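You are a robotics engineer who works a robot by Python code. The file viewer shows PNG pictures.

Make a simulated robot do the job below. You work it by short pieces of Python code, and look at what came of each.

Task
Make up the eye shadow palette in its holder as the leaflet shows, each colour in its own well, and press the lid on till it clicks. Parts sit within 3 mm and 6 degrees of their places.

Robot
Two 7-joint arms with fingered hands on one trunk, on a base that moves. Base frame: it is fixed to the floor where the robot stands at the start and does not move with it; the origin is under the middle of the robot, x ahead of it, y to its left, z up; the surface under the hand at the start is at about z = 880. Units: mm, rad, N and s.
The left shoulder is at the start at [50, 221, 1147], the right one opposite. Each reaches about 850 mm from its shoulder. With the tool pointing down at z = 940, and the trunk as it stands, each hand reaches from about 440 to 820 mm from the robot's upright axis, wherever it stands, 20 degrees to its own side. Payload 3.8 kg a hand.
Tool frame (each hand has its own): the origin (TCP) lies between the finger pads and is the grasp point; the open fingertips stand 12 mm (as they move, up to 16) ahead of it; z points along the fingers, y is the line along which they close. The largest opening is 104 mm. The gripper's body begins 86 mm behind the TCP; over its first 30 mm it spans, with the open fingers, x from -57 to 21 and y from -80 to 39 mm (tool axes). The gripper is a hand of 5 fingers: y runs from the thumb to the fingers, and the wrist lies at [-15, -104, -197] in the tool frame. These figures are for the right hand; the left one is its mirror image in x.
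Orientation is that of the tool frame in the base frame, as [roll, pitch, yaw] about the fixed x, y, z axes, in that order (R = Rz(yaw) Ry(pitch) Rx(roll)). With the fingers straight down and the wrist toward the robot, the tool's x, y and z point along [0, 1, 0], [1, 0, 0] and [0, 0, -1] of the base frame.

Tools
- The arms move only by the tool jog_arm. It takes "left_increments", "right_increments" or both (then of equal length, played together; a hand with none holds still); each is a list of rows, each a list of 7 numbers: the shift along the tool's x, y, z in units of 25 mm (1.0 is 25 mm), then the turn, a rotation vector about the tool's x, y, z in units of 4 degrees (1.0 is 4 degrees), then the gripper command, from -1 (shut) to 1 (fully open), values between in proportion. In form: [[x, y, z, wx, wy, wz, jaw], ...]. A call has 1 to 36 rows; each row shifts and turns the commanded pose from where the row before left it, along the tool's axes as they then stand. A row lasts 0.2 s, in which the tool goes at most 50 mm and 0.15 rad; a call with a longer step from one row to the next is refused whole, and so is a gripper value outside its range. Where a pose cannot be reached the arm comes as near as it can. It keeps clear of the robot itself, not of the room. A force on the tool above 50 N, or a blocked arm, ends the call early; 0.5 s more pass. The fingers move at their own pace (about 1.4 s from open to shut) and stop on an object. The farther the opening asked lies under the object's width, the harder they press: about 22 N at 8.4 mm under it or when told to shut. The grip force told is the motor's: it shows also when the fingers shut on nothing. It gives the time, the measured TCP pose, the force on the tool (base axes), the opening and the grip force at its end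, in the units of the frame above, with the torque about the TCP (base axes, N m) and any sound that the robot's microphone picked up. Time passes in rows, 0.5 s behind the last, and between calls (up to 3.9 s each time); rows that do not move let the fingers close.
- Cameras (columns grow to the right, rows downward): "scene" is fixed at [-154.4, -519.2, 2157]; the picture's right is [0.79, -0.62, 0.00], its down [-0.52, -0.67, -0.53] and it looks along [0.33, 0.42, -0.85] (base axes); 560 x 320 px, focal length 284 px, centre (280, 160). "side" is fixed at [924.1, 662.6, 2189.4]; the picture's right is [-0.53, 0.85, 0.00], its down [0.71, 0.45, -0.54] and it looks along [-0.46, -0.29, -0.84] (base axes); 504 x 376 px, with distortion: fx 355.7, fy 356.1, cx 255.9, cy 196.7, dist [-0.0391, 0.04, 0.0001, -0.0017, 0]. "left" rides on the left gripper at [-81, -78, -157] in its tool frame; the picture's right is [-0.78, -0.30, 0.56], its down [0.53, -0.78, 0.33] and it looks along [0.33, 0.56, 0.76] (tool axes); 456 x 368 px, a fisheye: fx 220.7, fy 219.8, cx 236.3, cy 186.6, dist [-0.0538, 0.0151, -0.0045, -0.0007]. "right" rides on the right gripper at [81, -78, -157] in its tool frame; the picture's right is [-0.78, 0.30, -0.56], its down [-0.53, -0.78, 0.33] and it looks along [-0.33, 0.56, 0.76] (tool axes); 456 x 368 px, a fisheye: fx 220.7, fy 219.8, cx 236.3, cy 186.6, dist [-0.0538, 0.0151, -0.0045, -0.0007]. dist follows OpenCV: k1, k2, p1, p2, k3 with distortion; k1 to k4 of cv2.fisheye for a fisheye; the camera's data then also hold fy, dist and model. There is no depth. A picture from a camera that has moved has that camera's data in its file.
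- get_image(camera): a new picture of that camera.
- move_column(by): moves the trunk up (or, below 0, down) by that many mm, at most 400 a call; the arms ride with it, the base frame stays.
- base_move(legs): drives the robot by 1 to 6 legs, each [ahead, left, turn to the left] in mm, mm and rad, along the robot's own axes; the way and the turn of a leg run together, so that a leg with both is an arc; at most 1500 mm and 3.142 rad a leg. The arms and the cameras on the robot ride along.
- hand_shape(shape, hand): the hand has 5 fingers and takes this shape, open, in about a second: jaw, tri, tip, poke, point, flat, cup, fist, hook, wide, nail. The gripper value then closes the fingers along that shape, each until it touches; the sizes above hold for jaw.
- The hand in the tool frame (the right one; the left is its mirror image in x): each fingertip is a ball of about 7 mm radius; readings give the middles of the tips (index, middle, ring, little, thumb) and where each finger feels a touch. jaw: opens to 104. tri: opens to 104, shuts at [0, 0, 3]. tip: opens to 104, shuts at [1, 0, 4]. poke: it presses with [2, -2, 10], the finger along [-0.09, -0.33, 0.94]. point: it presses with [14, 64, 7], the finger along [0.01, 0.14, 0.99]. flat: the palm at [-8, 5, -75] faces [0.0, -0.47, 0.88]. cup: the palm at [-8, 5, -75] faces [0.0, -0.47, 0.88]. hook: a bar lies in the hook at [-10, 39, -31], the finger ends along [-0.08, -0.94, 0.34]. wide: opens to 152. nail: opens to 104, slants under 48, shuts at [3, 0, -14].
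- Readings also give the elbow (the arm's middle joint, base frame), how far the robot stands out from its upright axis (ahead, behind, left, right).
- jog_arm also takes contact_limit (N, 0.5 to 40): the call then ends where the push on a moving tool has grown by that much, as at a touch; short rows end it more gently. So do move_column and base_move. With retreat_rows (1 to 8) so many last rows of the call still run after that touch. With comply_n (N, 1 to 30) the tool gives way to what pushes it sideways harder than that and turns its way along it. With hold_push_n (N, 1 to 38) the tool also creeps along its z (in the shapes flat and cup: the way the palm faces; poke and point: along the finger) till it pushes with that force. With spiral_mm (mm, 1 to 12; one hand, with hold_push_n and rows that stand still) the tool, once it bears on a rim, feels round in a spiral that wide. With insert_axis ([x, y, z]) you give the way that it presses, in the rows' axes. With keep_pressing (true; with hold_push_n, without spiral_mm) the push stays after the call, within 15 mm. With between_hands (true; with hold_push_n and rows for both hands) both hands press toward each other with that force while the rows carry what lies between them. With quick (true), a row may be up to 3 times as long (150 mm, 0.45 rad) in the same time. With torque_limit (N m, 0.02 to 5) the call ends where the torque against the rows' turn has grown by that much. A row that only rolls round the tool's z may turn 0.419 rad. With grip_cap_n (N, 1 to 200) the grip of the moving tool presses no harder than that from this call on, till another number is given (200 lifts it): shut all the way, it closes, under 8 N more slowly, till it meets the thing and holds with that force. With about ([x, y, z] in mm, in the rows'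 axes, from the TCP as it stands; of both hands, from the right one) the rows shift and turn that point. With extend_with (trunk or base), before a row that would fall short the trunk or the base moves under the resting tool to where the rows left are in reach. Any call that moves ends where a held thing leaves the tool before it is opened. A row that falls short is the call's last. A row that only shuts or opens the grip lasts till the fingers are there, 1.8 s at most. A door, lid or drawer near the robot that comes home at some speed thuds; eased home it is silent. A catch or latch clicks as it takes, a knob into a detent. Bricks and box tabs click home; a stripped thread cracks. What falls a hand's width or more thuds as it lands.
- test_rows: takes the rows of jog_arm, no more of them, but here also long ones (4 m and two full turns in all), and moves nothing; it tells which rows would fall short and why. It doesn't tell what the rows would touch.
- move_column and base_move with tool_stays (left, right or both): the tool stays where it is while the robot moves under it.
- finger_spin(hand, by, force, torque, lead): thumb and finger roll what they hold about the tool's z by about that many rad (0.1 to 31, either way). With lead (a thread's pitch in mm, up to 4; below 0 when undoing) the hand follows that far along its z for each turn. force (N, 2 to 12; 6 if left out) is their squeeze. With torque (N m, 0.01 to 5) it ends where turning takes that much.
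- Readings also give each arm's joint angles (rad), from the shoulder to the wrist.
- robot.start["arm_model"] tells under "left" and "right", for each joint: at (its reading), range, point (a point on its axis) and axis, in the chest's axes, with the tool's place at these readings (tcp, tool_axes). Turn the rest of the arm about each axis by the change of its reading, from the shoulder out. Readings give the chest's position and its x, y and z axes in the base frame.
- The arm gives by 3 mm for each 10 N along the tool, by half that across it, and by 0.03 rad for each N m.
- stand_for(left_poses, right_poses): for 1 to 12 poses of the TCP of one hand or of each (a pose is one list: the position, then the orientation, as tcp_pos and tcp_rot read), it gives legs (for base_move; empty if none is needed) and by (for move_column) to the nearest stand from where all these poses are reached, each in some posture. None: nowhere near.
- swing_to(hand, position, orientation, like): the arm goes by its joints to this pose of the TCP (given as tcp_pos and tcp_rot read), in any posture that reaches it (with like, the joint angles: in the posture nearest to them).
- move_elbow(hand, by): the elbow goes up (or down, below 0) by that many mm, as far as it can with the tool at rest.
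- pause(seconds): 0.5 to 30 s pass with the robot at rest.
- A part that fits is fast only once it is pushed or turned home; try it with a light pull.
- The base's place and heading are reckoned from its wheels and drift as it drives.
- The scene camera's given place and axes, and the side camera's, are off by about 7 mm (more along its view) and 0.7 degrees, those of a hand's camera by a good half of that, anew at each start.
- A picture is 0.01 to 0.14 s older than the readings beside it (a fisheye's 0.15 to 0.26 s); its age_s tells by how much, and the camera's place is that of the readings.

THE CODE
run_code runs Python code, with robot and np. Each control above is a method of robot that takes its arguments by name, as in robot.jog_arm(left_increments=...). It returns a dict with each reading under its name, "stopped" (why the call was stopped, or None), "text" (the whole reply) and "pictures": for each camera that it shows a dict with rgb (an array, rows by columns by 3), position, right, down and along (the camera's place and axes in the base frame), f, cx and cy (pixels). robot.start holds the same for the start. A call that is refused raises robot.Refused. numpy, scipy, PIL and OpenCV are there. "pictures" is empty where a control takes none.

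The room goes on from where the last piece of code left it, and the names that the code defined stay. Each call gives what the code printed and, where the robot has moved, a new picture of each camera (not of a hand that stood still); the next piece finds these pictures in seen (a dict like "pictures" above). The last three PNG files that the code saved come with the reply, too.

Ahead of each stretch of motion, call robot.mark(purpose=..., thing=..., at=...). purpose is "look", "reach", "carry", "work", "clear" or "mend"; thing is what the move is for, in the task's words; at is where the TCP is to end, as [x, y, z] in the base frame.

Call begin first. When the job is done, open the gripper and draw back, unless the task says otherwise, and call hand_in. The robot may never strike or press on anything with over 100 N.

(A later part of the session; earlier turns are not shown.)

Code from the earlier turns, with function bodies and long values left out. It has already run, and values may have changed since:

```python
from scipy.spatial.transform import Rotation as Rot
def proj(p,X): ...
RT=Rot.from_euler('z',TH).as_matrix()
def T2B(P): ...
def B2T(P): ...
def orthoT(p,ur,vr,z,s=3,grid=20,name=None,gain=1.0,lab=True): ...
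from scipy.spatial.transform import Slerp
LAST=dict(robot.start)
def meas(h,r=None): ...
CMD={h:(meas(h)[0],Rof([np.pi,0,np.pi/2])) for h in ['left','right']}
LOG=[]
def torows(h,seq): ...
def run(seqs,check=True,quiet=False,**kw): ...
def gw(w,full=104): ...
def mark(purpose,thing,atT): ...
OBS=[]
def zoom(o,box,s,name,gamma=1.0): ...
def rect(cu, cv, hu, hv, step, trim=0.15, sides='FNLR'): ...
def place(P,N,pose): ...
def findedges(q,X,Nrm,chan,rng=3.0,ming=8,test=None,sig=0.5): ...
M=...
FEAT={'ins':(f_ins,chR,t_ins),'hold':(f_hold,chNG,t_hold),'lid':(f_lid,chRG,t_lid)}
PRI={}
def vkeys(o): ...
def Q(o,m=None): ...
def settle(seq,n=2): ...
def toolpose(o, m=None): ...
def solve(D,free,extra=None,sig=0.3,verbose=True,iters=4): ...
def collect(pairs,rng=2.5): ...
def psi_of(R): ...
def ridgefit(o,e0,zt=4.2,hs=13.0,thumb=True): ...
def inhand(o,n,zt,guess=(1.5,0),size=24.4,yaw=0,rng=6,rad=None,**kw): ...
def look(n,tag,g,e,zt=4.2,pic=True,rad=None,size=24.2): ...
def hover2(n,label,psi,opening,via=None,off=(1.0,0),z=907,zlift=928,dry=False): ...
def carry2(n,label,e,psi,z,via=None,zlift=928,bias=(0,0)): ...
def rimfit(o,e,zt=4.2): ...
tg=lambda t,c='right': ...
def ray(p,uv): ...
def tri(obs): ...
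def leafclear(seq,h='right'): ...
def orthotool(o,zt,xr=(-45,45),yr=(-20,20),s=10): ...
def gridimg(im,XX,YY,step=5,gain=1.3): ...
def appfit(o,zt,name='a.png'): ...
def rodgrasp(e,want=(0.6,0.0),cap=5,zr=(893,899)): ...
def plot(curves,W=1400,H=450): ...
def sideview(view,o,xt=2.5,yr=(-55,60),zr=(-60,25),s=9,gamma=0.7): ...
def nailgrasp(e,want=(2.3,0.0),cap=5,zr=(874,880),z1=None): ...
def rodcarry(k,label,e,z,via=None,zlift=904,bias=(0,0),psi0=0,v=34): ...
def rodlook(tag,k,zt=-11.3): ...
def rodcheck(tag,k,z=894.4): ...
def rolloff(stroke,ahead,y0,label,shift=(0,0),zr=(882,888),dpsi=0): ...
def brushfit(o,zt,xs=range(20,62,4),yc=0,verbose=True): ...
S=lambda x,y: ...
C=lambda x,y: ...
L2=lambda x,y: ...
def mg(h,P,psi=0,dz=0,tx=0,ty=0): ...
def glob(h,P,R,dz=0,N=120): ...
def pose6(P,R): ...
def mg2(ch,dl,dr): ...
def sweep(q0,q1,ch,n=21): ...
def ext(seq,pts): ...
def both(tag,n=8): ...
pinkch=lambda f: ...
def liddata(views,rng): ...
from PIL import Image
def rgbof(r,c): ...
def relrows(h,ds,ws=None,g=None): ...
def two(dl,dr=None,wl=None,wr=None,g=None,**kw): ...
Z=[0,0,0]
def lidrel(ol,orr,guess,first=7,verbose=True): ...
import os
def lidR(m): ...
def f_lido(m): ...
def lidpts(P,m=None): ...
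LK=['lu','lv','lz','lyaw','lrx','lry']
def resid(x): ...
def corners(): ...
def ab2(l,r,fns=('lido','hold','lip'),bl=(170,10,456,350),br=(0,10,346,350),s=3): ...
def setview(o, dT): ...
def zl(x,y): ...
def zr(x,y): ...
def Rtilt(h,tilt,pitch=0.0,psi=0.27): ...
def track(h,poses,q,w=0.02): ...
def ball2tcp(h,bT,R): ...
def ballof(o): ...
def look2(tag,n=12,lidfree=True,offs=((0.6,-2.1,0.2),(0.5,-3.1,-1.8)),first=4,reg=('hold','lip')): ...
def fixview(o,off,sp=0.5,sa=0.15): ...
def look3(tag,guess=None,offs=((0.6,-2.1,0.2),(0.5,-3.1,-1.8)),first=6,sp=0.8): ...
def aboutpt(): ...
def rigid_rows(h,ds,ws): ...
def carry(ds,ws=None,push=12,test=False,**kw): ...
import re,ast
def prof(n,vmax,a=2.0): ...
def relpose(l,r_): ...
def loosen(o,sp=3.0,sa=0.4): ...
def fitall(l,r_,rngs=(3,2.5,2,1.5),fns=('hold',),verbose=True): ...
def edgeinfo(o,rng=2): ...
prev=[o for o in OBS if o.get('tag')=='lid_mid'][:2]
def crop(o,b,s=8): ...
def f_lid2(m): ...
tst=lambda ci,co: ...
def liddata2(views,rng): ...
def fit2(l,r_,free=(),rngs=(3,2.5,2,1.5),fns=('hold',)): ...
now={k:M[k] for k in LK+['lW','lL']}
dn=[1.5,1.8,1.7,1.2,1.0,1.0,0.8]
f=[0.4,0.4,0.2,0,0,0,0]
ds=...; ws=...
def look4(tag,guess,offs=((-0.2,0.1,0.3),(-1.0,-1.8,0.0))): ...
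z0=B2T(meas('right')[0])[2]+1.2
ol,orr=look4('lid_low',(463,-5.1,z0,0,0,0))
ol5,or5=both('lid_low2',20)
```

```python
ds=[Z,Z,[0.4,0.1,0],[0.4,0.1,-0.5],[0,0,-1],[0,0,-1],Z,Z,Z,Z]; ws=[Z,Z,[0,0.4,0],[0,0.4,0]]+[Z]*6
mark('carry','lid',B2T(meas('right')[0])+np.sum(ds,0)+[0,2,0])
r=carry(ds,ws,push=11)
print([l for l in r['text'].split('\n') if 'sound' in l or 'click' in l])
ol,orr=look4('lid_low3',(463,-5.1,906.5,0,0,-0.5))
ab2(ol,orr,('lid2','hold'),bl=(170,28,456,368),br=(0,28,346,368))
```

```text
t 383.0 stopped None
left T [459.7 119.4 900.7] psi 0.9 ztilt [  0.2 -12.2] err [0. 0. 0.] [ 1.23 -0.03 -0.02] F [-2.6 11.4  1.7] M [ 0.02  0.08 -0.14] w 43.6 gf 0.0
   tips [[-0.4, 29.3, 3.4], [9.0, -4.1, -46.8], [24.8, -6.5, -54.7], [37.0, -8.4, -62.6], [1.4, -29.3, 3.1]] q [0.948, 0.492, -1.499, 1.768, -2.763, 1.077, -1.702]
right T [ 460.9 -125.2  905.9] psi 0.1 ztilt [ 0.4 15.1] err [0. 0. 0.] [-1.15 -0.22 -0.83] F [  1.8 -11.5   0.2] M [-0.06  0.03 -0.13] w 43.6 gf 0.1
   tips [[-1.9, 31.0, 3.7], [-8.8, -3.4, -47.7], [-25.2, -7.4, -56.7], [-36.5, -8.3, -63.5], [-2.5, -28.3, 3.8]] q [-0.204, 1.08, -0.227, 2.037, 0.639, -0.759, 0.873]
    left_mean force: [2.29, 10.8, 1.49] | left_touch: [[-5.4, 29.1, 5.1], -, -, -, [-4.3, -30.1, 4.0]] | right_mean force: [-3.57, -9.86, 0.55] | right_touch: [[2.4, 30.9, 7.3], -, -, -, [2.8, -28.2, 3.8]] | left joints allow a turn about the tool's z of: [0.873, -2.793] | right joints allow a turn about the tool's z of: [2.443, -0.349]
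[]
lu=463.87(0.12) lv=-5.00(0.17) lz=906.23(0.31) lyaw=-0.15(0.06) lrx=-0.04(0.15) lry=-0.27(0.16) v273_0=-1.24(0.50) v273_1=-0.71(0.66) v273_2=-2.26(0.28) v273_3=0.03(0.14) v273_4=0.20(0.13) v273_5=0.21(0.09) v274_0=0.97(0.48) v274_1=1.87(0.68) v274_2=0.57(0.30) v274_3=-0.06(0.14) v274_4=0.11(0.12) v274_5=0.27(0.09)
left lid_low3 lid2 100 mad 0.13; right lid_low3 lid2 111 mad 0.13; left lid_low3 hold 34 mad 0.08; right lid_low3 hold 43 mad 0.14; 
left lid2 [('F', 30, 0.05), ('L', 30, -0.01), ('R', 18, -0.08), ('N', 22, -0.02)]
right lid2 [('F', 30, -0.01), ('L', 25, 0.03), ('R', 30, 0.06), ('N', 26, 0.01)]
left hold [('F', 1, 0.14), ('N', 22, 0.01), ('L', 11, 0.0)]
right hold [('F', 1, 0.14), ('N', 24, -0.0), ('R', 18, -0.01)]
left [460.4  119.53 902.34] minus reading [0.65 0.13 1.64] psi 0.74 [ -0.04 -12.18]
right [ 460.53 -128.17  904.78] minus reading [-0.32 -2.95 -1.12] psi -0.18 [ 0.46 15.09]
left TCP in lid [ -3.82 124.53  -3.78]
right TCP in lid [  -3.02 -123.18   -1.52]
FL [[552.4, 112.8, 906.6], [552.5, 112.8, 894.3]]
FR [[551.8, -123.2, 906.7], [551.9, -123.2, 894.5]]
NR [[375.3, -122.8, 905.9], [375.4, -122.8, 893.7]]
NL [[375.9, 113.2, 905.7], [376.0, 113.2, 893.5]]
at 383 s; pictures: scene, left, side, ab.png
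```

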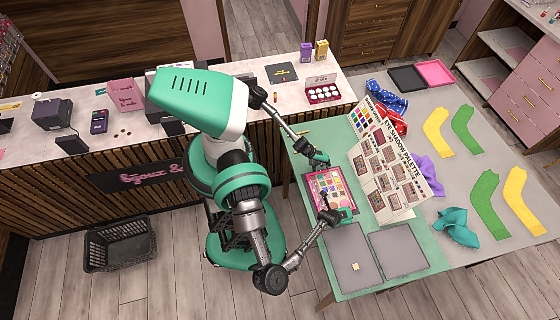

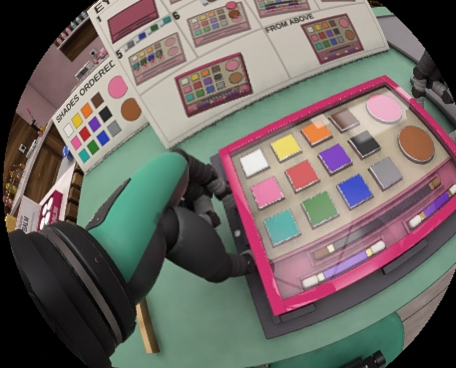

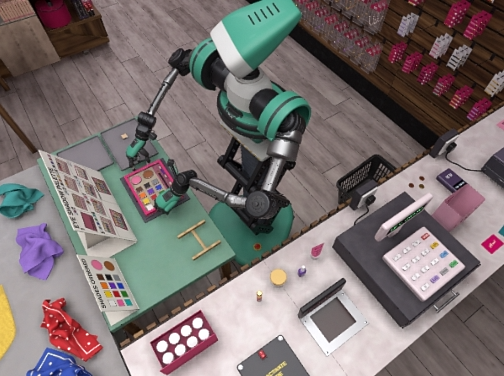

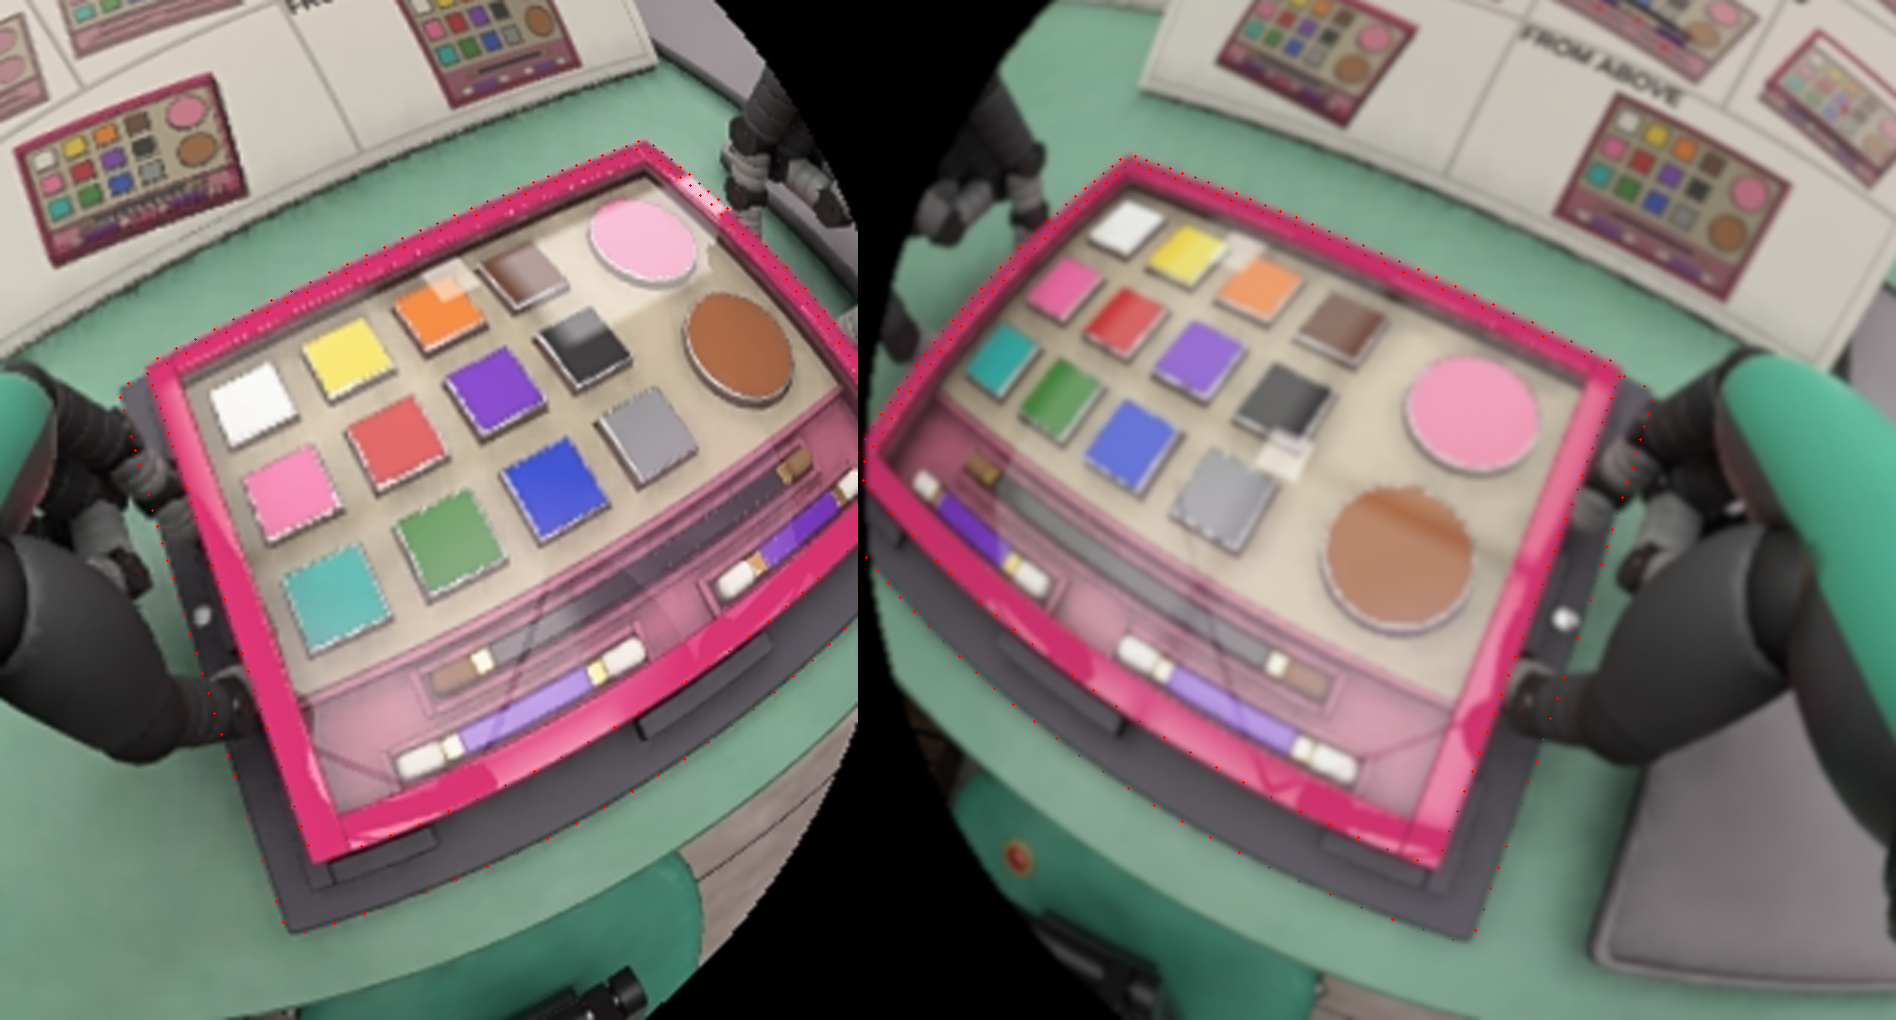

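```python
ds=[[-0.4,0,-0.5],[-0.4,0,-0.6],[-0.3,0,-0.6],[0,0,-0.7],[0,0,-0.6],Z,Z,Z,Z]
mark('work','lid',B2T(meas('right')[0])+np.sum(ds,0))
r=carry(ds,push=13)
def sums(r):
    fl=B2T(np.array(r.get('left_mean force',r['left_ft_force']))); fr=B2T(np.array(r.get('right_mean force',r['right_ft_force']))); print('mean F left',fl,'right',fr,'sum',fl+fr)
sums(r)
ol,orr=look4('lid_low4',(463,-5.1,905.5,0,0,-0.2))
ab2(ol,orr,('lid2','hold'),bl=(170,28,456,368),br=(0,28,346,368))
```

```text
t 385.3 stopped None
left T [458.7 120.3 900.6] psi 1.0 ztilt [  0.3 -12.3] err [0. 0. 0.] [ 1.18 -0.15  0.01] F [-2.2 12.4  4.1] M [ 0.03  0.15 -0.15] w 43.3 gf 0.1
   tips [[-0.4, 29.3, 3.4], [9.0, -4.1, -46.8], [24.8, -6.5, -54.7], [37.0, -8.4, -62.6], [0.7, -29.4, 3.1]] q [0.944, 0.494, -1.499, 1.768, -2.77, 1.073, -1.696]
right T [ 460.7 -125.1  905.4] psi 0.0 ztilt [ 0.6 15.2] err [0. 0. 0.] [-1.09 -0.39 -0.93] F [  2.  -11.8   4. ] M [-0.05 -0.04 -0.2 ] w 43.6 gf 0.1
   tips [[-1.9, 31.0, 3.7], [-8.8, -3.4, -47.7], [-25.2, -7.4, -56.7], [-36.5, -8.3, -63.5], [-2.9, -28.2, 3.2]] q [-0.206, 1.075, -0.227, 2.035, 0.63, -0.757, 0.876]
    left_mean force: [3.94, 12.93, 5.56] | left_touch: [[-5.1, 28.8, 5.0], -, -, -, [-5.2, -30.2, 5.2]] | right_mean force: [-4.11, -12.06, 3.69] | right_touch: [[2.2, 32.2, 6.3], -, -, -, [2.7, -29.8, 3.9]] | left joints allow a turn about the tool's z of: [0.873, -2.793] | right joints allow a turn about the tool's z of: [1.571, -0.349]
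mean F left [-1.64 13.42  5.56] right [  1.13 -12.69   3.69] sum [-0.51  0.73  9.25]
lu=463.91(0.12) lv=-5.07(0.16) lz=906.17(0.30) lyaw=-0.10(0.05) lrx=-0.00(0.14) lry=-0.19(0.16) v275_0=0.85(0.49) v275_1=-1.23(0.64) v275_2=-0.66(0.28) v275_3=-0.03(0.14) v275_4=-0.01(0.12) v275_5=0.11(0.09) v276_0=1.01(0.45) v276_1=2.48(0.68) v276_2=-0.09(0.25) v276_3=-0.16(0.14) v276_4=0.15(0.11) v276_5=0.32(0.09)
left lid_low4 lid2 100 mad 0.16; right lid_low4 lid2 110 mad 0.15; left lid_low4 hold 35 mad 0.09; right lid_low4 hold 43 mad 0.09; 
left lid2 [('F', 30, 0.04), ('L', 30, 0.02), ('R', 18, -0.12), ('N', 22, 0.02)]
right lid2 [('F', 30, -0.01), ('L', 25, 0.05), ('R', 30, 0.08), ('N', 25, -0.0)]
left hold [('F', 1, 0.13), ('N', 22, 0.02), ('L', 12, 0.02)]
right hold [('F', 2, 0.22), ('N', 23, -0.02), ('R', 18, -0.02)]
left [459.92 120.29 901.85] minus reading [ 1.25 -0.06  1.25] psi 0.87 [  0.15 -12.25]
right [ 460.35 -128.14  904.05] minus reading [-0.33 -3.05 -1.35] psi -0.28 [ 0.66 15.15]
left TCP in lid [ -4.23 125.36  -4.29]
right TCP in lid [  -3.35 -123.07   -2.12]
FL [[552.4, 112.8, 906.4], [552.4, 112.8, 894.2]]
FR [[551.9, -123.2, 906.5], [552.0, -123.2, 894.2]]
NR [[375.4, -122.9, 905.9], [375.5, -122.9, 893.7]]
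NL [[375.9, 113.1, 905.9], [375.9, 113.1, 893.6]]
at 385 s; pictures: scene, side, ab.png
```

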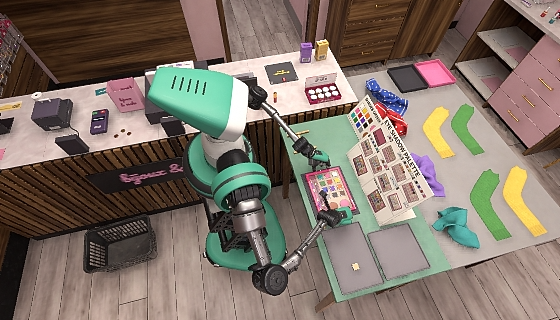

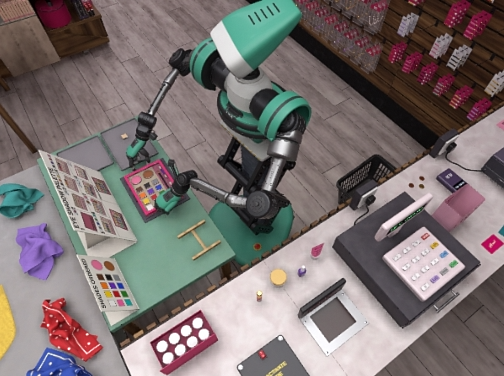

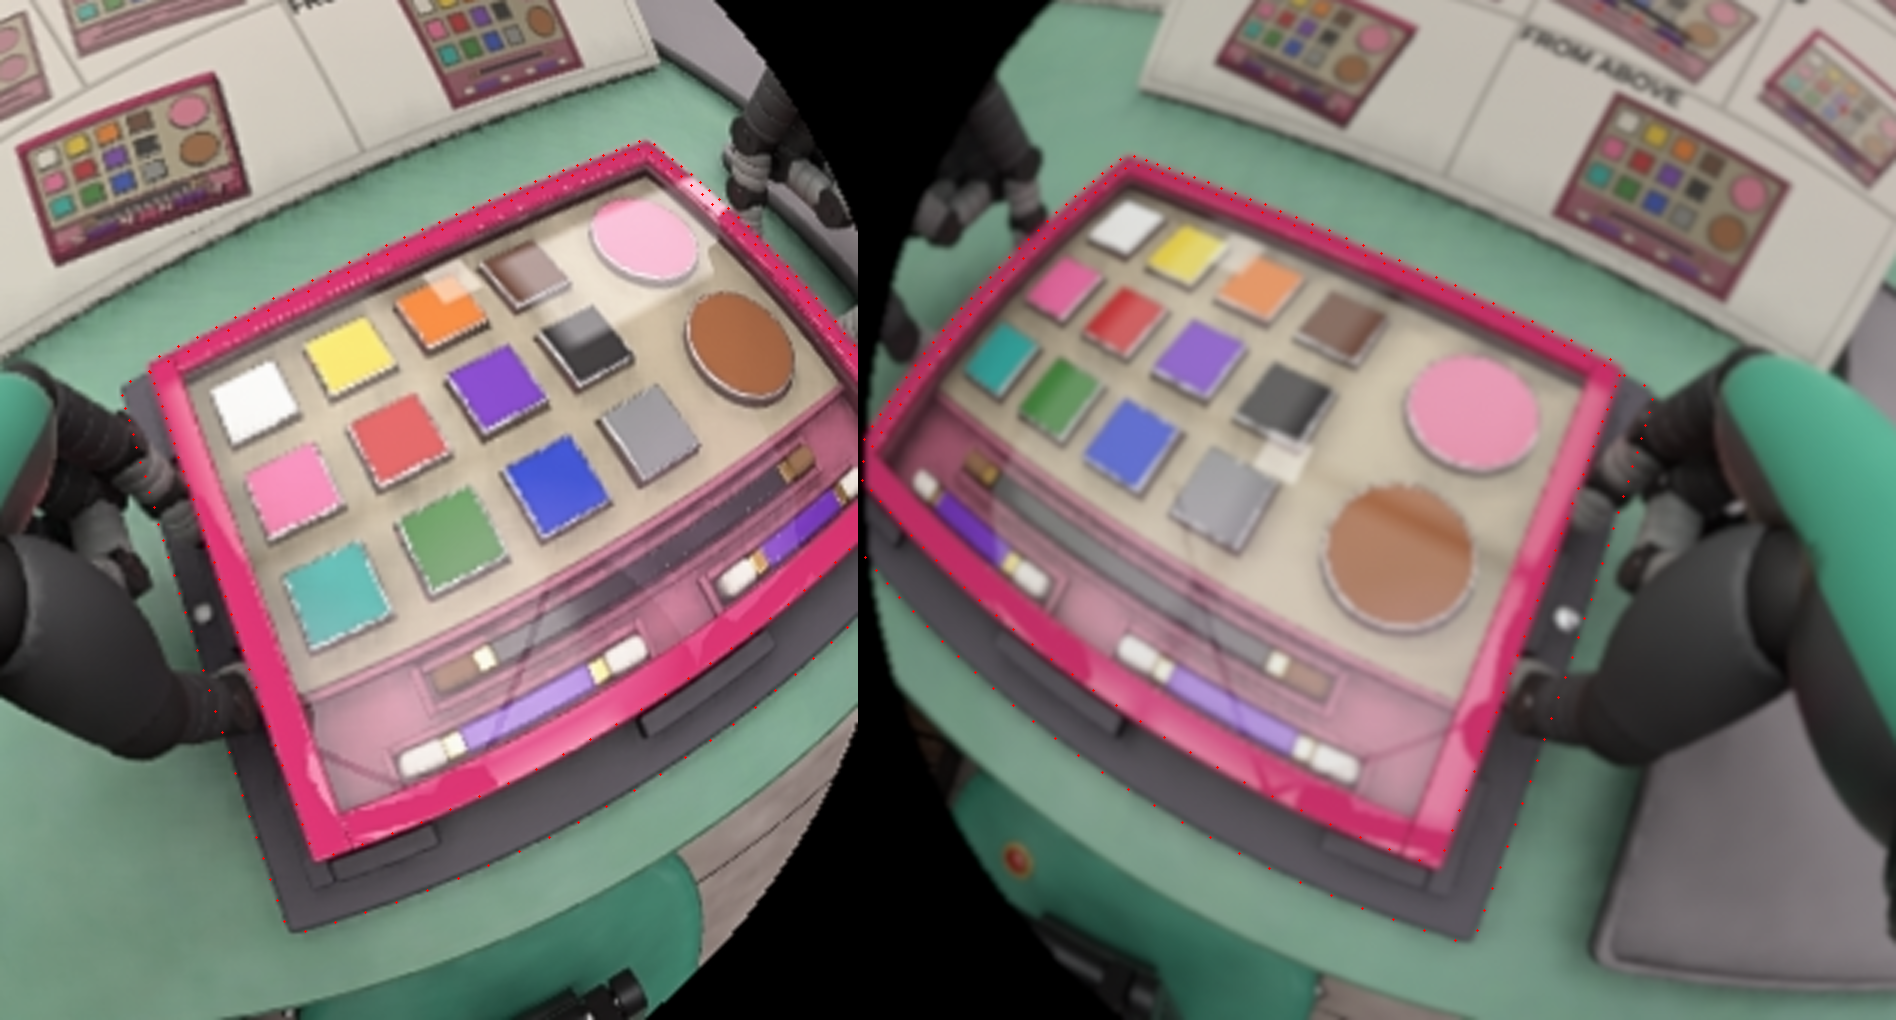

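```python
ds=[[0,0,1.2],[-0.3,0,1.1],[-0.8,0,0],[-0.7,0,0],Z,Z,Z,Z]
mark('work','lid',B2T(meas('right')[0])+[-1.0,0,0])
r=carry(ds,push=12); sums(r)
ol,orr=look4('lid_low5',(463,-5.1,905.5,0,0,-0.2))
```

```text
t 387.4 stopped None
left T [459.2 120.5 901.4] psi 0.9 ztilt [  0.2 -12.2] err [0. 0. 0.] [ 1.29 -0.03 -0.07] F [-0.4 10.7  1.5] M [ 0.02  0.06 -0.16] w 44.8 gf 0.1
   tips [[-0.4, 29.3, 3.4], [9.0, -4.1, -46.8], [24.8, -6.5, -54.7], [37.0, -8.4, -62.6], [1.5, -29.7, 3.5]] q [0.946, 0.496, -1.501, 1.775, -2.768, 1.079, -1.696]
right T [ 459.8 -125.7  906.5] psi 0.1 ztilt [ 0.4 15. ] err [0. 0. 0.] [-1.26 -0.17 -0.81] F [  2.5 -11.3   0.7] M [-0.07  0.03 -0.16] w 43.6 gf 0.8
   tips [[-1.9, 31.0, 3.7], [-8.8, -3.4, -47.7], [-25.2, -7.4, -56.7], [-36.5, -8.3, -63.5], [-2.9, -28.2, 3.2]] q [-0.215, 1.08, -0.22, 2.044, 0.63, -0.759, 0.881]
    left_mean force: [4.57, 11.39, 2.15] | left_touch: [[-4.9, 29.1, 5.1], -, -, -, [-4.7, -29.9, 4.3]] | right_mean force: [-2.63, -11.59, 0.71] | right_touch: [[2.1, 32.0, 6.9], -, -, -, [3.0, -28.3, 3.7]] | left joints allow a turn about the tool's z of: [0.873, -3.316] | right joints allow a turn about the tool's z of: [2.269, -0.349]
mean F left [-0.44 12.26  2.15] right [  2.29 -11.66   0.71] sum [1.85 0.6  2.86]
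lu=463.11(0.12) lv=-5.13(0.17) lz=906.25(0.31) lyaw=-0.10(0.06) lrx=0.04(0.15) lry=-0.23(0.16) v277_0=-0.07(0.51) v277_1=-1.02(0.66) v277_2=0.41(0.28) v277_3=-0.10(0.14) v277_4=0.03(0.13) v277_5=0.12(0.09) v278_0=1.46(0.48) v278_1=1.94(0.68) v278_2=0.12(0.30) v278_3=-0.13(0.15) v278_4=0.19(0.12) v278_5=0.30(0.09)
left lid_low5 lid2 100 mad 0.11; right lid_low5 lid2 111 mad 0.13; left lid_low5 hold 34 mad 0.05; right lid_low5 hold 43 mad 0.14; 
left lid2 [('F', 30, 0.06), ('L', 30, -0.01), ('R', 18, -0.1), ('N', 22, -0.02)]
right lid2 [('F', 30, -0.02), ('L', 25, 0.03), ('R', 30, 0.07), ('N', 26, 0.02)]
left hold [('F', 1, 0.15), ('N', 22, 0.01), ('L', 11, -0.02)]
right hold [('F', 1, 0.15), ('N', 24, -0.03), ('R', 18, -0.02)]
left [459.01 119.98 902.31] minus reading [-0.16 -0.47  0.91] psi 0.79 [ -0.07 -12.06]
right [ 458.98 -128.07  904.58] minus reading [-0.77 -2.36 -1.92] psi -0.28 [ 0.5 15.1]
left TCP in lid [ -4.32 125.11  -4.  ]
right TCP in lid [  -3.92 -122.94   -1.57]
FL [[551.6, 112.7, 906.7], [551.6, 112.7, 894.5]]
FR [[551.2, -123.3, 906.5], [551.2, -123.3, 894.3]]
NR [[374.7, -123.0, 905.8], [374.7, -123.0, 893.6]]
NL [[375.1, 113.0, 906.0], [375.1, 113.0, 893.7]]
at 387 s; pictures: scene, side
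```

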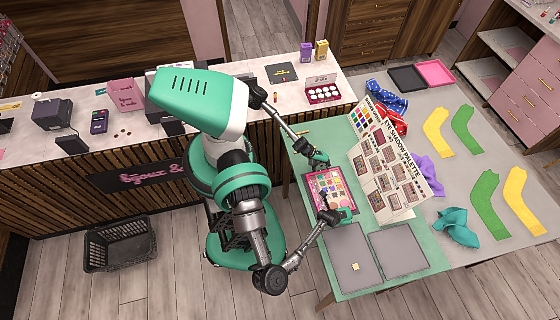

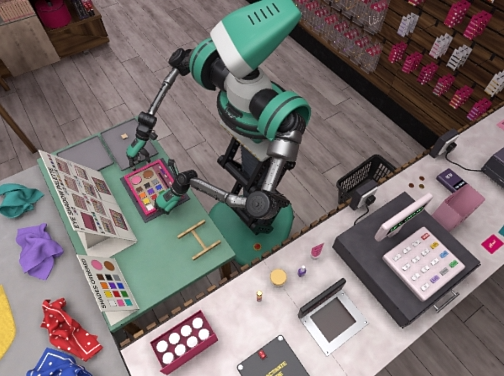

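```python
def cmdpose():
    t=robot.test_rows(left_increments=relrows('left',[Z]),right_increments=relrows('right',[Z]))['text']; out={}
    for l in t.split('\n'):
        if 'fingertips' in l:
            P=np.array(ast.literal_eval(l.split('): ')[1])); h=l.split()[0]; R=CMD[h][1]
            out[h]=np.mean(P-np.array(LAST[h+'_fingertips'])@R.T,0)
    return out
cp=cmdpose(); OFF={'left':np.array([0.3,-0.2,1.2]),'right':np.array([-0.5,-2.5,-1.3])}
seqs={}
for h,s in (('left',1),('right',-1)):
    print(h,'commanded',B2T(cp[h]),'reading',B2T(meas(h)[0]),'psi',psi_of(CMD[h][1]),np.degrees((RT.T@CMD[h][1])[:2,2]))
    c=B2T(cp[h])+OFF[h]; CMD[h]=(T2B(c),CMD[h][1]); R0=CMD[h][1]; R1=Rtilt(h,3,0,0.27)
    vout=-5.1+s*129.5; e=np.array([463.0,-5.1+s*112.3,921.5])
    pts=[c+[0.3,s*2,0],c+[0.6,s*4,0.2],c+[0.8,s*6,0.4],np.array([c[0]+1,(c[1]+s*6+vout)/2+s*0.5,c[2]+1]),np.array([c[0]+1.3,vout,c[2]+3]),
         np.array([460.5,vout+s*0.3,910]),np.array([461.2,vout,917]),np.array([462,vout-s*2,922]),np.array([462.6,vout-s*8,923.5]),np.array([463,e[1]+s*3,922.8]),e]
    aa=[0,0,0,0,0,0.1,0.3,0.55,0.8,0.95,1]; sl_=Slerp([0,1],Rot.from_matrix([R0,R1]))
    seqs[h]=[(T2B(p),sl_(a).as_matrix(),gw(44) if i<3 else gw(60)) for i,(p,a) in enumerate(zip(pts,aa))]
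    print([np.round(p,1).tolist() for p in pts])
print(robot.test_rows(**{h+'_increments':torows(h,s) for h,s in seqs.items()})['text'])
```

```text
left commanded [456.01 115.28 902.2 ] reading [459.17 120.46 901.4 ] psi 0.9451190095745228 [  0.14 -13.42]
[[456.6, 117.1, 903.4], [456.9, 119.1, 903.6], [457.1, 121.1, 903.8], [457.3, 123.2, 904.4], [457.6, 124.4, 906.4], [460.5, 124.7, 910.0], [461.2, 124.4, 917.0], [462.0, 122.4, 922.0], [462.6, 116.4, 923.5], [463.0, 110.2, 922.8], [463.0, 107.2, 921.5]]
right commanded [ 456.96 -120.64  905.4 ] reading [ 459.75 -125.71  906.5 ] psi 0.9363556676910882 [-0.01 16.22]
[[456.8, -125.1, 904.1], [457.1, -127.1, 904.3], [457.3, -129.1, 904.5], [457.5, -132.4, 905.1], [457.8, -134.6, 907.1], [460.5, -134.9, 910.0], [461.2, -134.6, 917.0], [462.0, -132.6, 922.0], [462.6, -126.6, 923.5], [463.0, -120.4, 922.8], [463.0, -117.4, 921.5]]
every row is in reach
left fingertips at the last pose, as now bent (base frame): [[493.0, -101.0, 916.0], [467.0, -78.0, 967.0], [471.0, -62.0, 974.0], [475.0, -50.0, 981.0], [440.0, -77.0, 917.0]]
right fingertips at the last pose, as now bent (base frame): [[405.0, -308.0, 919.0], [369.0, -302.0, 970.0], [359.0, -315.0, 979.0], [354.0, -325.0, 984.0], [351.0, -284.0, 920.0]]
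at 387 s; pictures: scene, side
```

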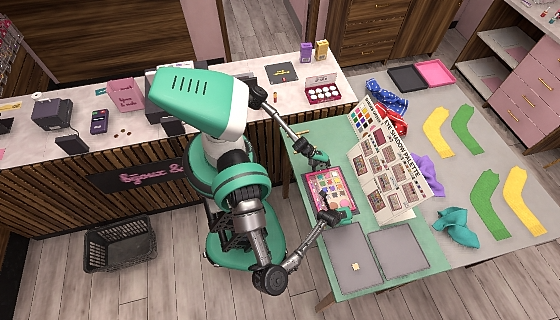

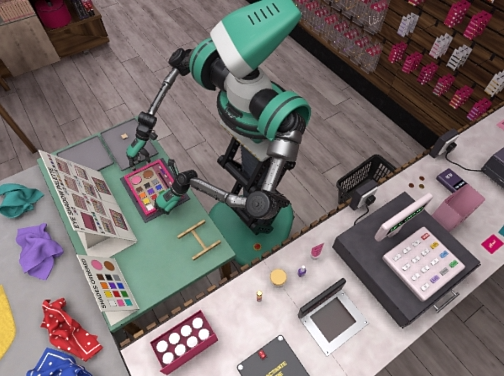

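```python
add=[0,0,0.2,0.8,1.6,1.6,1.6,1.2,0.6,0.2,0]
seqs['left']=[(p+T2B(np.array([0,a,0])),R,g) for (p,R,g),a in zip(seqs['left'],add)]
mark('reach','lid',(463,-117.4,921.5))
r=run({h:settle(s,3) for h,s in seqs.items()})
ol,orr=look4('lid_press0',(463,-5.1,906.2,0,0,-0.2),offs=((0.3,-0.2,1.2),(-0.5,-2.5,-1.3)))
for o in (ol,orr):
    p,R=toolpose(o)
    for t in (o['tips'][0],o['tips'][4]): print(o['cam'],'ball',B2T(p+R@t))
ab2(ol,orr,('lid2','hold'),bl=(170,8,456,348),br=(0,8,346,348))
```

```text
t 390.7 stopped None
left T [461.9 107.  919.9] psi 0.5 ztilt [ 0.3 -2.3] err [-1.1 -0.2 -1.6] [ 0.65 -0.27  0.28] F [ 0.1 -0.2  0.3] M [ 0.   -0.05  0.01] w 61.0 gf 1.5
   tips [[-0.4, 37.3, 3.7], [9.2, -3.8, -48.4], [25.1, -7.4, -57.0], [35.7, -8.4, -63.3], [-0.4, -38.6, 2.9]] q [1.028, 0.367, -1.536, 1.731, -2.744, 1.288, -1.749]
right T [ 464.2 -116.   921.8] psi -0.3 ztilt [0.3 2.7] err [1.2 1.4 0.3] [-0.31 -0.25 -0.55] F [-0.6 -0.4 -0.2] M [ 0.04 -0.04  0.03] w 60.4 gf 0.0
   tips [[0.5, 37.0, 4.2], [-9.5, -5.3, -46.8], [-25.5, -7.6, -55.8], [-37.2, -7.8, -62.6], [-0.2, -38.2, 3.6]] q [-0.031, 0.998, -0.351, 2.119, 0.419, -1.089, 0.901]
    left_mean force: [-0.13, 0.17, 0.82] | left_touch: [[-3.2, 40.5, 12.4], -, -, -, -] | right_mean force: [-0.11, 0.18, -0.18] | left joints allow a turn about the tool's z of: [0.873, -2.094] | right joints allow a turn about the tool's z of: [1.222, -3.665]
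lu=462.34(0.11) lv=-6.19(0.24) lz=906.41(0.20) lyaw=0.04(0.06) lrx=0.03(0.15) lry=-0.28(0.13) v279_0=0.70(0.55) v279_1=-1.41(0.62) v279_2=-1.02(0.30) v279_3=0.19(0.12) v279_4=0.01(0.13) v279_5=0.22(0.10) v280_0=-0.02(0.51) v280_1=1.59(0.62) v280_2=0.83(0.30) v280_3=0.07(0.12) v280_4=0.01(0.12) v280_5=0.39(0.10)
left lid_press0 lid2 85 mad 0.10; right lid_press0 lid2 91 mad 0.07; left lid_press0 hold 43 mad 0.07; right lid_press0 hold 43 mad 0.14; 
left lid2 [('F', 30, 0.03), ('L', 20, -0.01), ('R', 13, 0.01), ('N', 22, -0.05)]
right lid2 [('F', 30, 0.0), ('L', 17, 0.06), ('R', 21, 0.02), ('N', 23, 0.04)]
left hold [('F', 1, -0.14), ('N', 21, 0.02), ('L', 21, -0.02)]
right hold [('F', 1, 0.01), ('N', 21, -0.03), ('R', 21, -0.01)]
left [462.99 106.15 921.12] minus reading [ 1.05 -0.89  1.22] psi 0.30 [ 0.2  -2.31]
right [ 463.08 -118.16  921.51] minus reading [-1.12 -2.18 -0.29] psi -0.59 [0.47 2.77]
left TCP in lid [  0.79 112.34  14.65]
right TCP in lid [   0.73 -111.96   15.15]
FL [[550.5, 111.9, 906.9], [550.6, 111.9, 894.7]]
FR [[550.7, -124.1, 906.8], [550.7, -124.1, 894.5]]
NR [[374.2, -124.2, 905.9], [374.2, -124.2, 893.7]]
NL [[374.0, 111.8, 906.0], [374.1, 111.8, 893.8]]
left ball [500.31 105.79 917.56]
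left ball [424.41 105.43 918.11]
right ball [ 500.11 -117.84  917.62]
right ball [ 424.91 -117.79  917.61]
at 391 s; pictures: scene, right, left, side, ab.png
```

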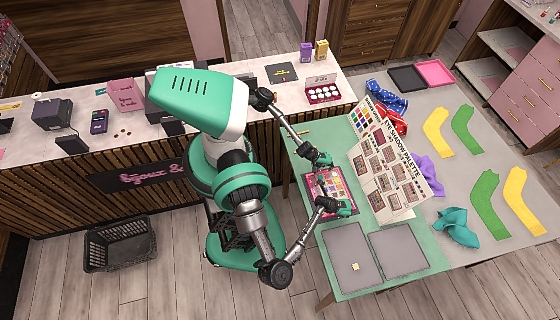

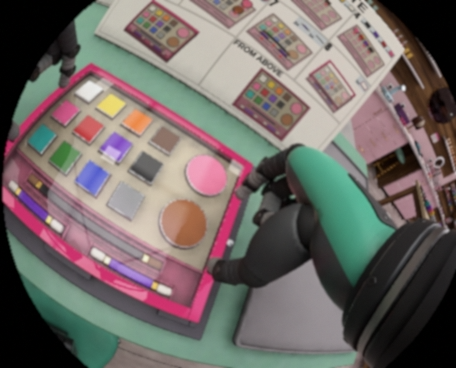

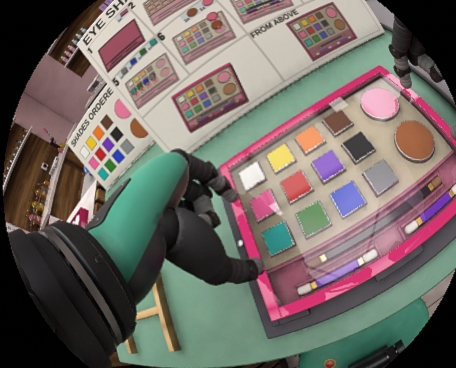

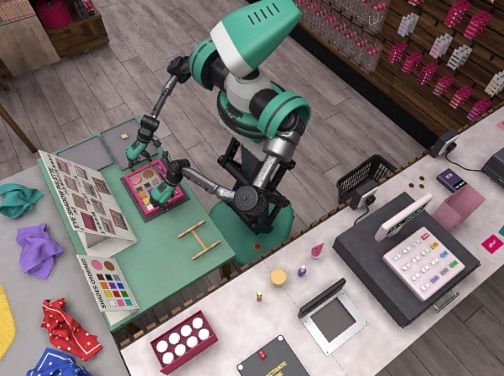

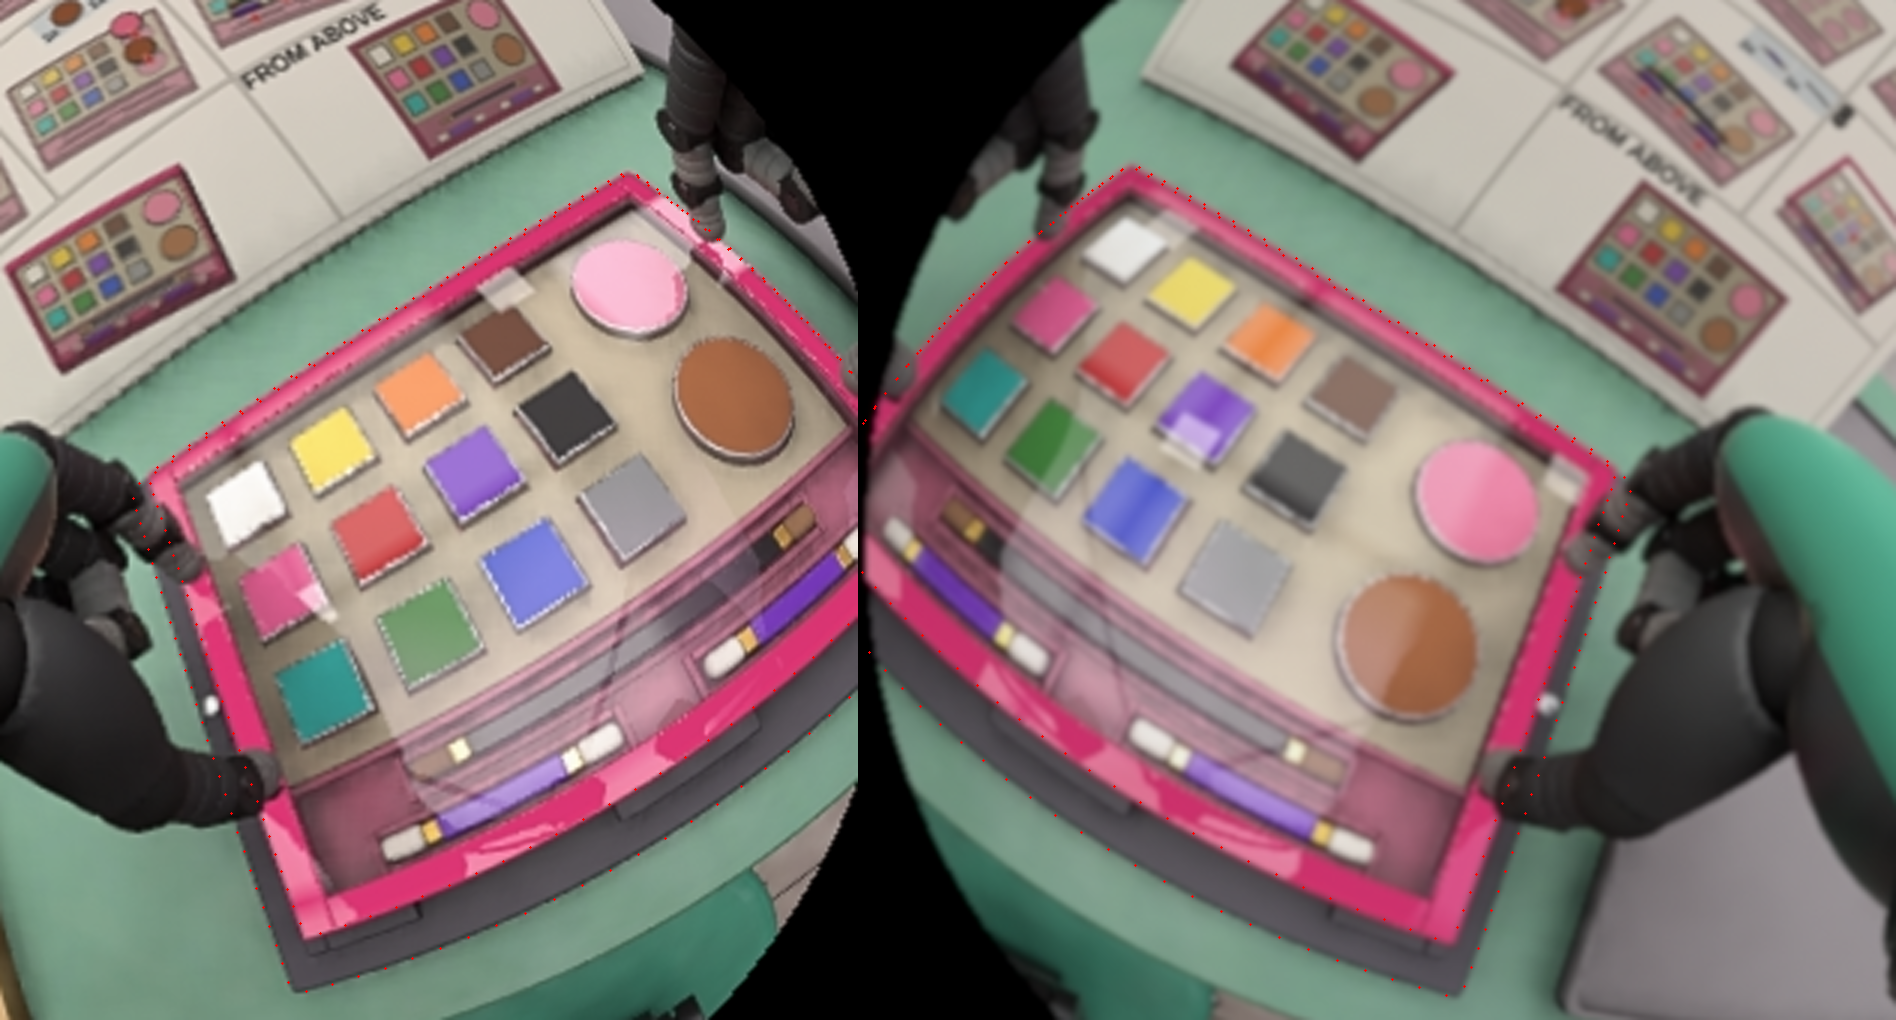

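```python
mark('work','lid',(463,-117.4,916))
r=two([[0.3,0.5,0],[0.4,0.6,0]]+[Z]*8,hold_push_n=15); sums(r)
print(r['text'])
ol,orr=look4('lid_press1',(463,-5.1,905.5,0,0,-0.2),offs=((1,-0.9,1.2),(-1,-2.2,-0.3)))
```

```text
t 393.1 stopped None
left T [463.3 108.  918.9] psi 0.5 ztilt [ 0.3 -2.5] err [0. 0. 0.] [ 0.54 -0.33  0.22] F [-0.1  0.1 14.2] M [-0.06  0.14  0.01] w 58.3 gf 0.1
   tips [[-0.7, 36.0, 4.2], [8.7, -3.7, -48.1], [25.0, -6.5, -55.4], [36.5, -7.4, -62.3], [-0.4, -38.6, 2.9]] q [1.03, 0.36, -1.538, 1.714, -2.742, 1.279, -1.754]
right T [ 465.  -115.4  918.1] psi -0.1 ztilt [0.2 2.6] err [0. 0. 0.] [-0.42 -0.19 -0.37] F [ 0.5 -3.3 14.6] M [-0.06  0.45  0.15] w 61.5 gf 0.2
   tips [[0.5, 37.0, 4.2], [-9.5, -5.3, -46.8], [-25.5, -7.6, -55.8], [-37.2, -7.8, -62.6], [-0.5, -37.7, 2.8]] q [-0.019, 0.983, -0.365, 2.096, 0.417, -1.084, 0.887]
    left_mean force: [0.23, 0.41, 14.36] | left_touch: [[-2.4, 39.3, 11.8], -, -, -, [1.1, -40.5, 11.5]] | right_mean force: [-0.58, -2.08, 14.65] | right_touch: [[3.4, 40.3, 12.7], -, -, -, [-2.3, -41.3, 11.2]] | left joints allow a turn about the tool's z of: [0.873, -1.92] | right joints allow a turn about the tool's z of: [1.745, -3.665] | heard: snap
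mean F left [ 0.04  0.47 14.36] right [ 0.31 -2.14 14.65] sum [ 0.36 -1.67 29.01]
time: 393.1
left_tcp_pos: [467.3, -89.0, 918.9]
left_tcp_rot: [3.136, 0.043, 1.162]
left_ft_force: [-0.1, 0.1, 14.2]
left_mean force: [0.23, 0.41, 14.36]
left_moment: [0.0, 0.15, 0.01]
left_gripper_width: 58.3
left_grip_force: 0.1
left_shape: tip
left_fingertips: [[-0.7, 36.0, 4.2], [8.7, -3.7, -48.1], [25.0, -6.5, -55.4], [36.5, -7.4, -62.3], [-0.4, -38.6, 2.9]]
left_touch: [[-2.4, 39.3, 11.8], -, -, -, [1.1, -40.5, 11.5]]
left_joint angles: [1.03, 0.36, -1.538, 1.714, -2.742, 1.279, -1.754]
left_elbow: [386.2, 299.8, 1155.3]
right_tcp_pos: [378.4, -293.9, 918.1]
right_tcp_rot: [3.138, -0.045, 1.152]
right_ft_force: [-0.9, -3.2, 14.6]
right_mean force: [-0.58, -2.08, 14.65]
right_moment: [0.13, 0.44, 0.15]
right_gripper_width: 61.5
right_grip_force: 0.2
right_shape: tip
right_fingertips: [[0.5, 37.0, 4.2], [-9.5, -5.3, -46.8], [-25.5, -7.6, -55.8], [-37.2, -7.8, -62.6], [-0.5, -37.7, 2.8]]
right_touch: [[3.4, 40.3, 12.7], -, -, -, [-2.3, -41.3, 11.2]]
right_joint angles: [-0.019, 0.983, -0.365, 2.096, 0.417, -1.084, 0.887]
right_elbow: [-45.7, -358.0, 1135.5]
left joints allow a turn about the tool's z of: [0.873, -1.92]
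right joints allow a turn about the tool's z of: [1.745, -3.665]
trunk travel left (down, up): [-378.0, 79.0]
robot x, y, heading: [54.0, 89.4, -0.29]
stands out: [501.0, 362.0, 355.0, 538.0]
chest position: [29.0, 96.8, 1306.7]
chest axes: [[0.9575, -0.288, -0.0156], [0.288, 0.9576, -0.0006], [0.0151, -0.0039, 0.9999]]
heard: snap
lu=462.65(0.11) lv=-5.71(0.28) lz=905.23(0.20) lyaw=0.12(0.06) lrx=0.05(0.18) lry=-0.34(0.14) v281_0=0.97(0.59) v281_1=-0.52(0.66) v281_2=-0.89(0.30) v281_3=0.23(0.13) v281_4=0.11(0.13) v281_5=0.10(0.11) v282_0=0.56(0.63) v282_1=3.01(0.61) v282_2=0.93(0.40) v282_3=0.08(0.12) v282_4=0.23(0.16) v282_5=0.49(0.11)
left lid_press1 lid2 83 mad 0.17; right lid_press1 lid2 90 mad 0.07; left lid_press1 hold 43 mad 0.09; right lid_press1 hold 42 mad 0.11; 
left lid2 [('F', 30, 0.1), ('L', 19, -0.14), ('R', 12, -0.22), ('N', 22, 0.04)]
right lid2 [('F', 30, -0.01), ('L', 17, 0.08), ('R', 20, 0.01), ('N', 23, 0.04)]
left hold [('F', 1, -0.06), ('N', 21, 0.03), ('L', 21, 0.01)]
right hold [('N', 21, -0.05), ('R', 21, -0.0)]
left [463.95 106.58 919.44] minus reading [ 0.66 -1.37  0.54] psi 0.30 [ 0.28 -2.25]
right [ 464.04 -116.82  917.43] minus reading [-0.98 -1.43 -0.67] psi -0.41 [0.5  2.66]
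left TCP in lid [  1.62 112.3   14.09]
right TCP in lid [   1.24 -111.1    12.29]
FL [[550.7, 112.5, 905.9], [550.7, 112.5, 893.6]]
FR [[551.1, -123.5, 905.6], [551.2, -123.5, 893.4]]
NR [[374.6, -123.9, 904.6], [374.7, -123.9, 892.4]]
NL [[374.2, 112.1, 904.8], [374.2, 112.1, 892.6]]
at 393 s; pictures: scene, right, side
```

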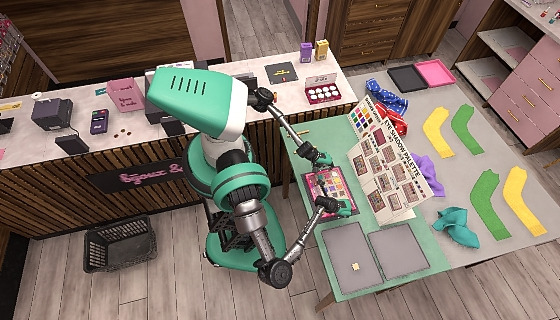

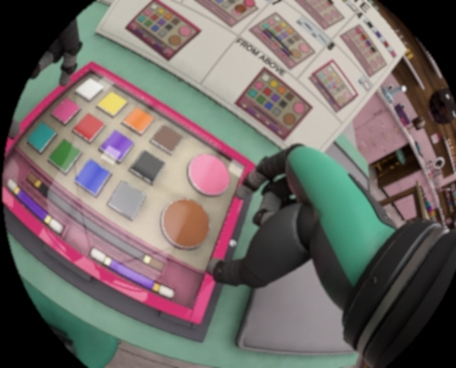

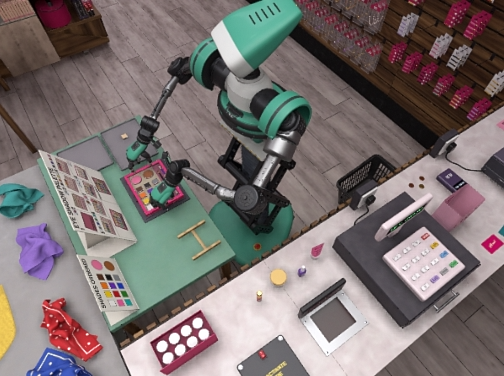

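```python
for e in LOG:
    for l in e.get('text','').split('\n'):
        if 'heard' in l or 'sound' in l: print(e.get('time'),l)
pv=[o for o in OBS if o.get('tag')=='lid_press0'][:2]
a=orthoT(Q(pv[0]),(350,570),(-140,130),898,s=3.4,grid=1000,name='o1.png',lab=False)
b=orthoT(Q(ol),(350,570),(-140,130),898,s=3.4,grid=1000,name='o2.png',lab=False)
A=np.hstack([np.array(Image.open('o1.png')),np.array(Image.open('o2.png'))]); os.remove('o1.png'); os.remove('o2.png'); Image.fromarray(A).save('ba.png')
print([ (o['tag'],o['cam']) for o in OBS if 'leaf' in str(o.get('tag'))][:10])
zoom(orr,(90,0,400,150),5,'zr.png')
```

```text
393.1 heard: snap
[('leaf', 'right')]
at 393 s; pictures: ba.png, zr.png
```

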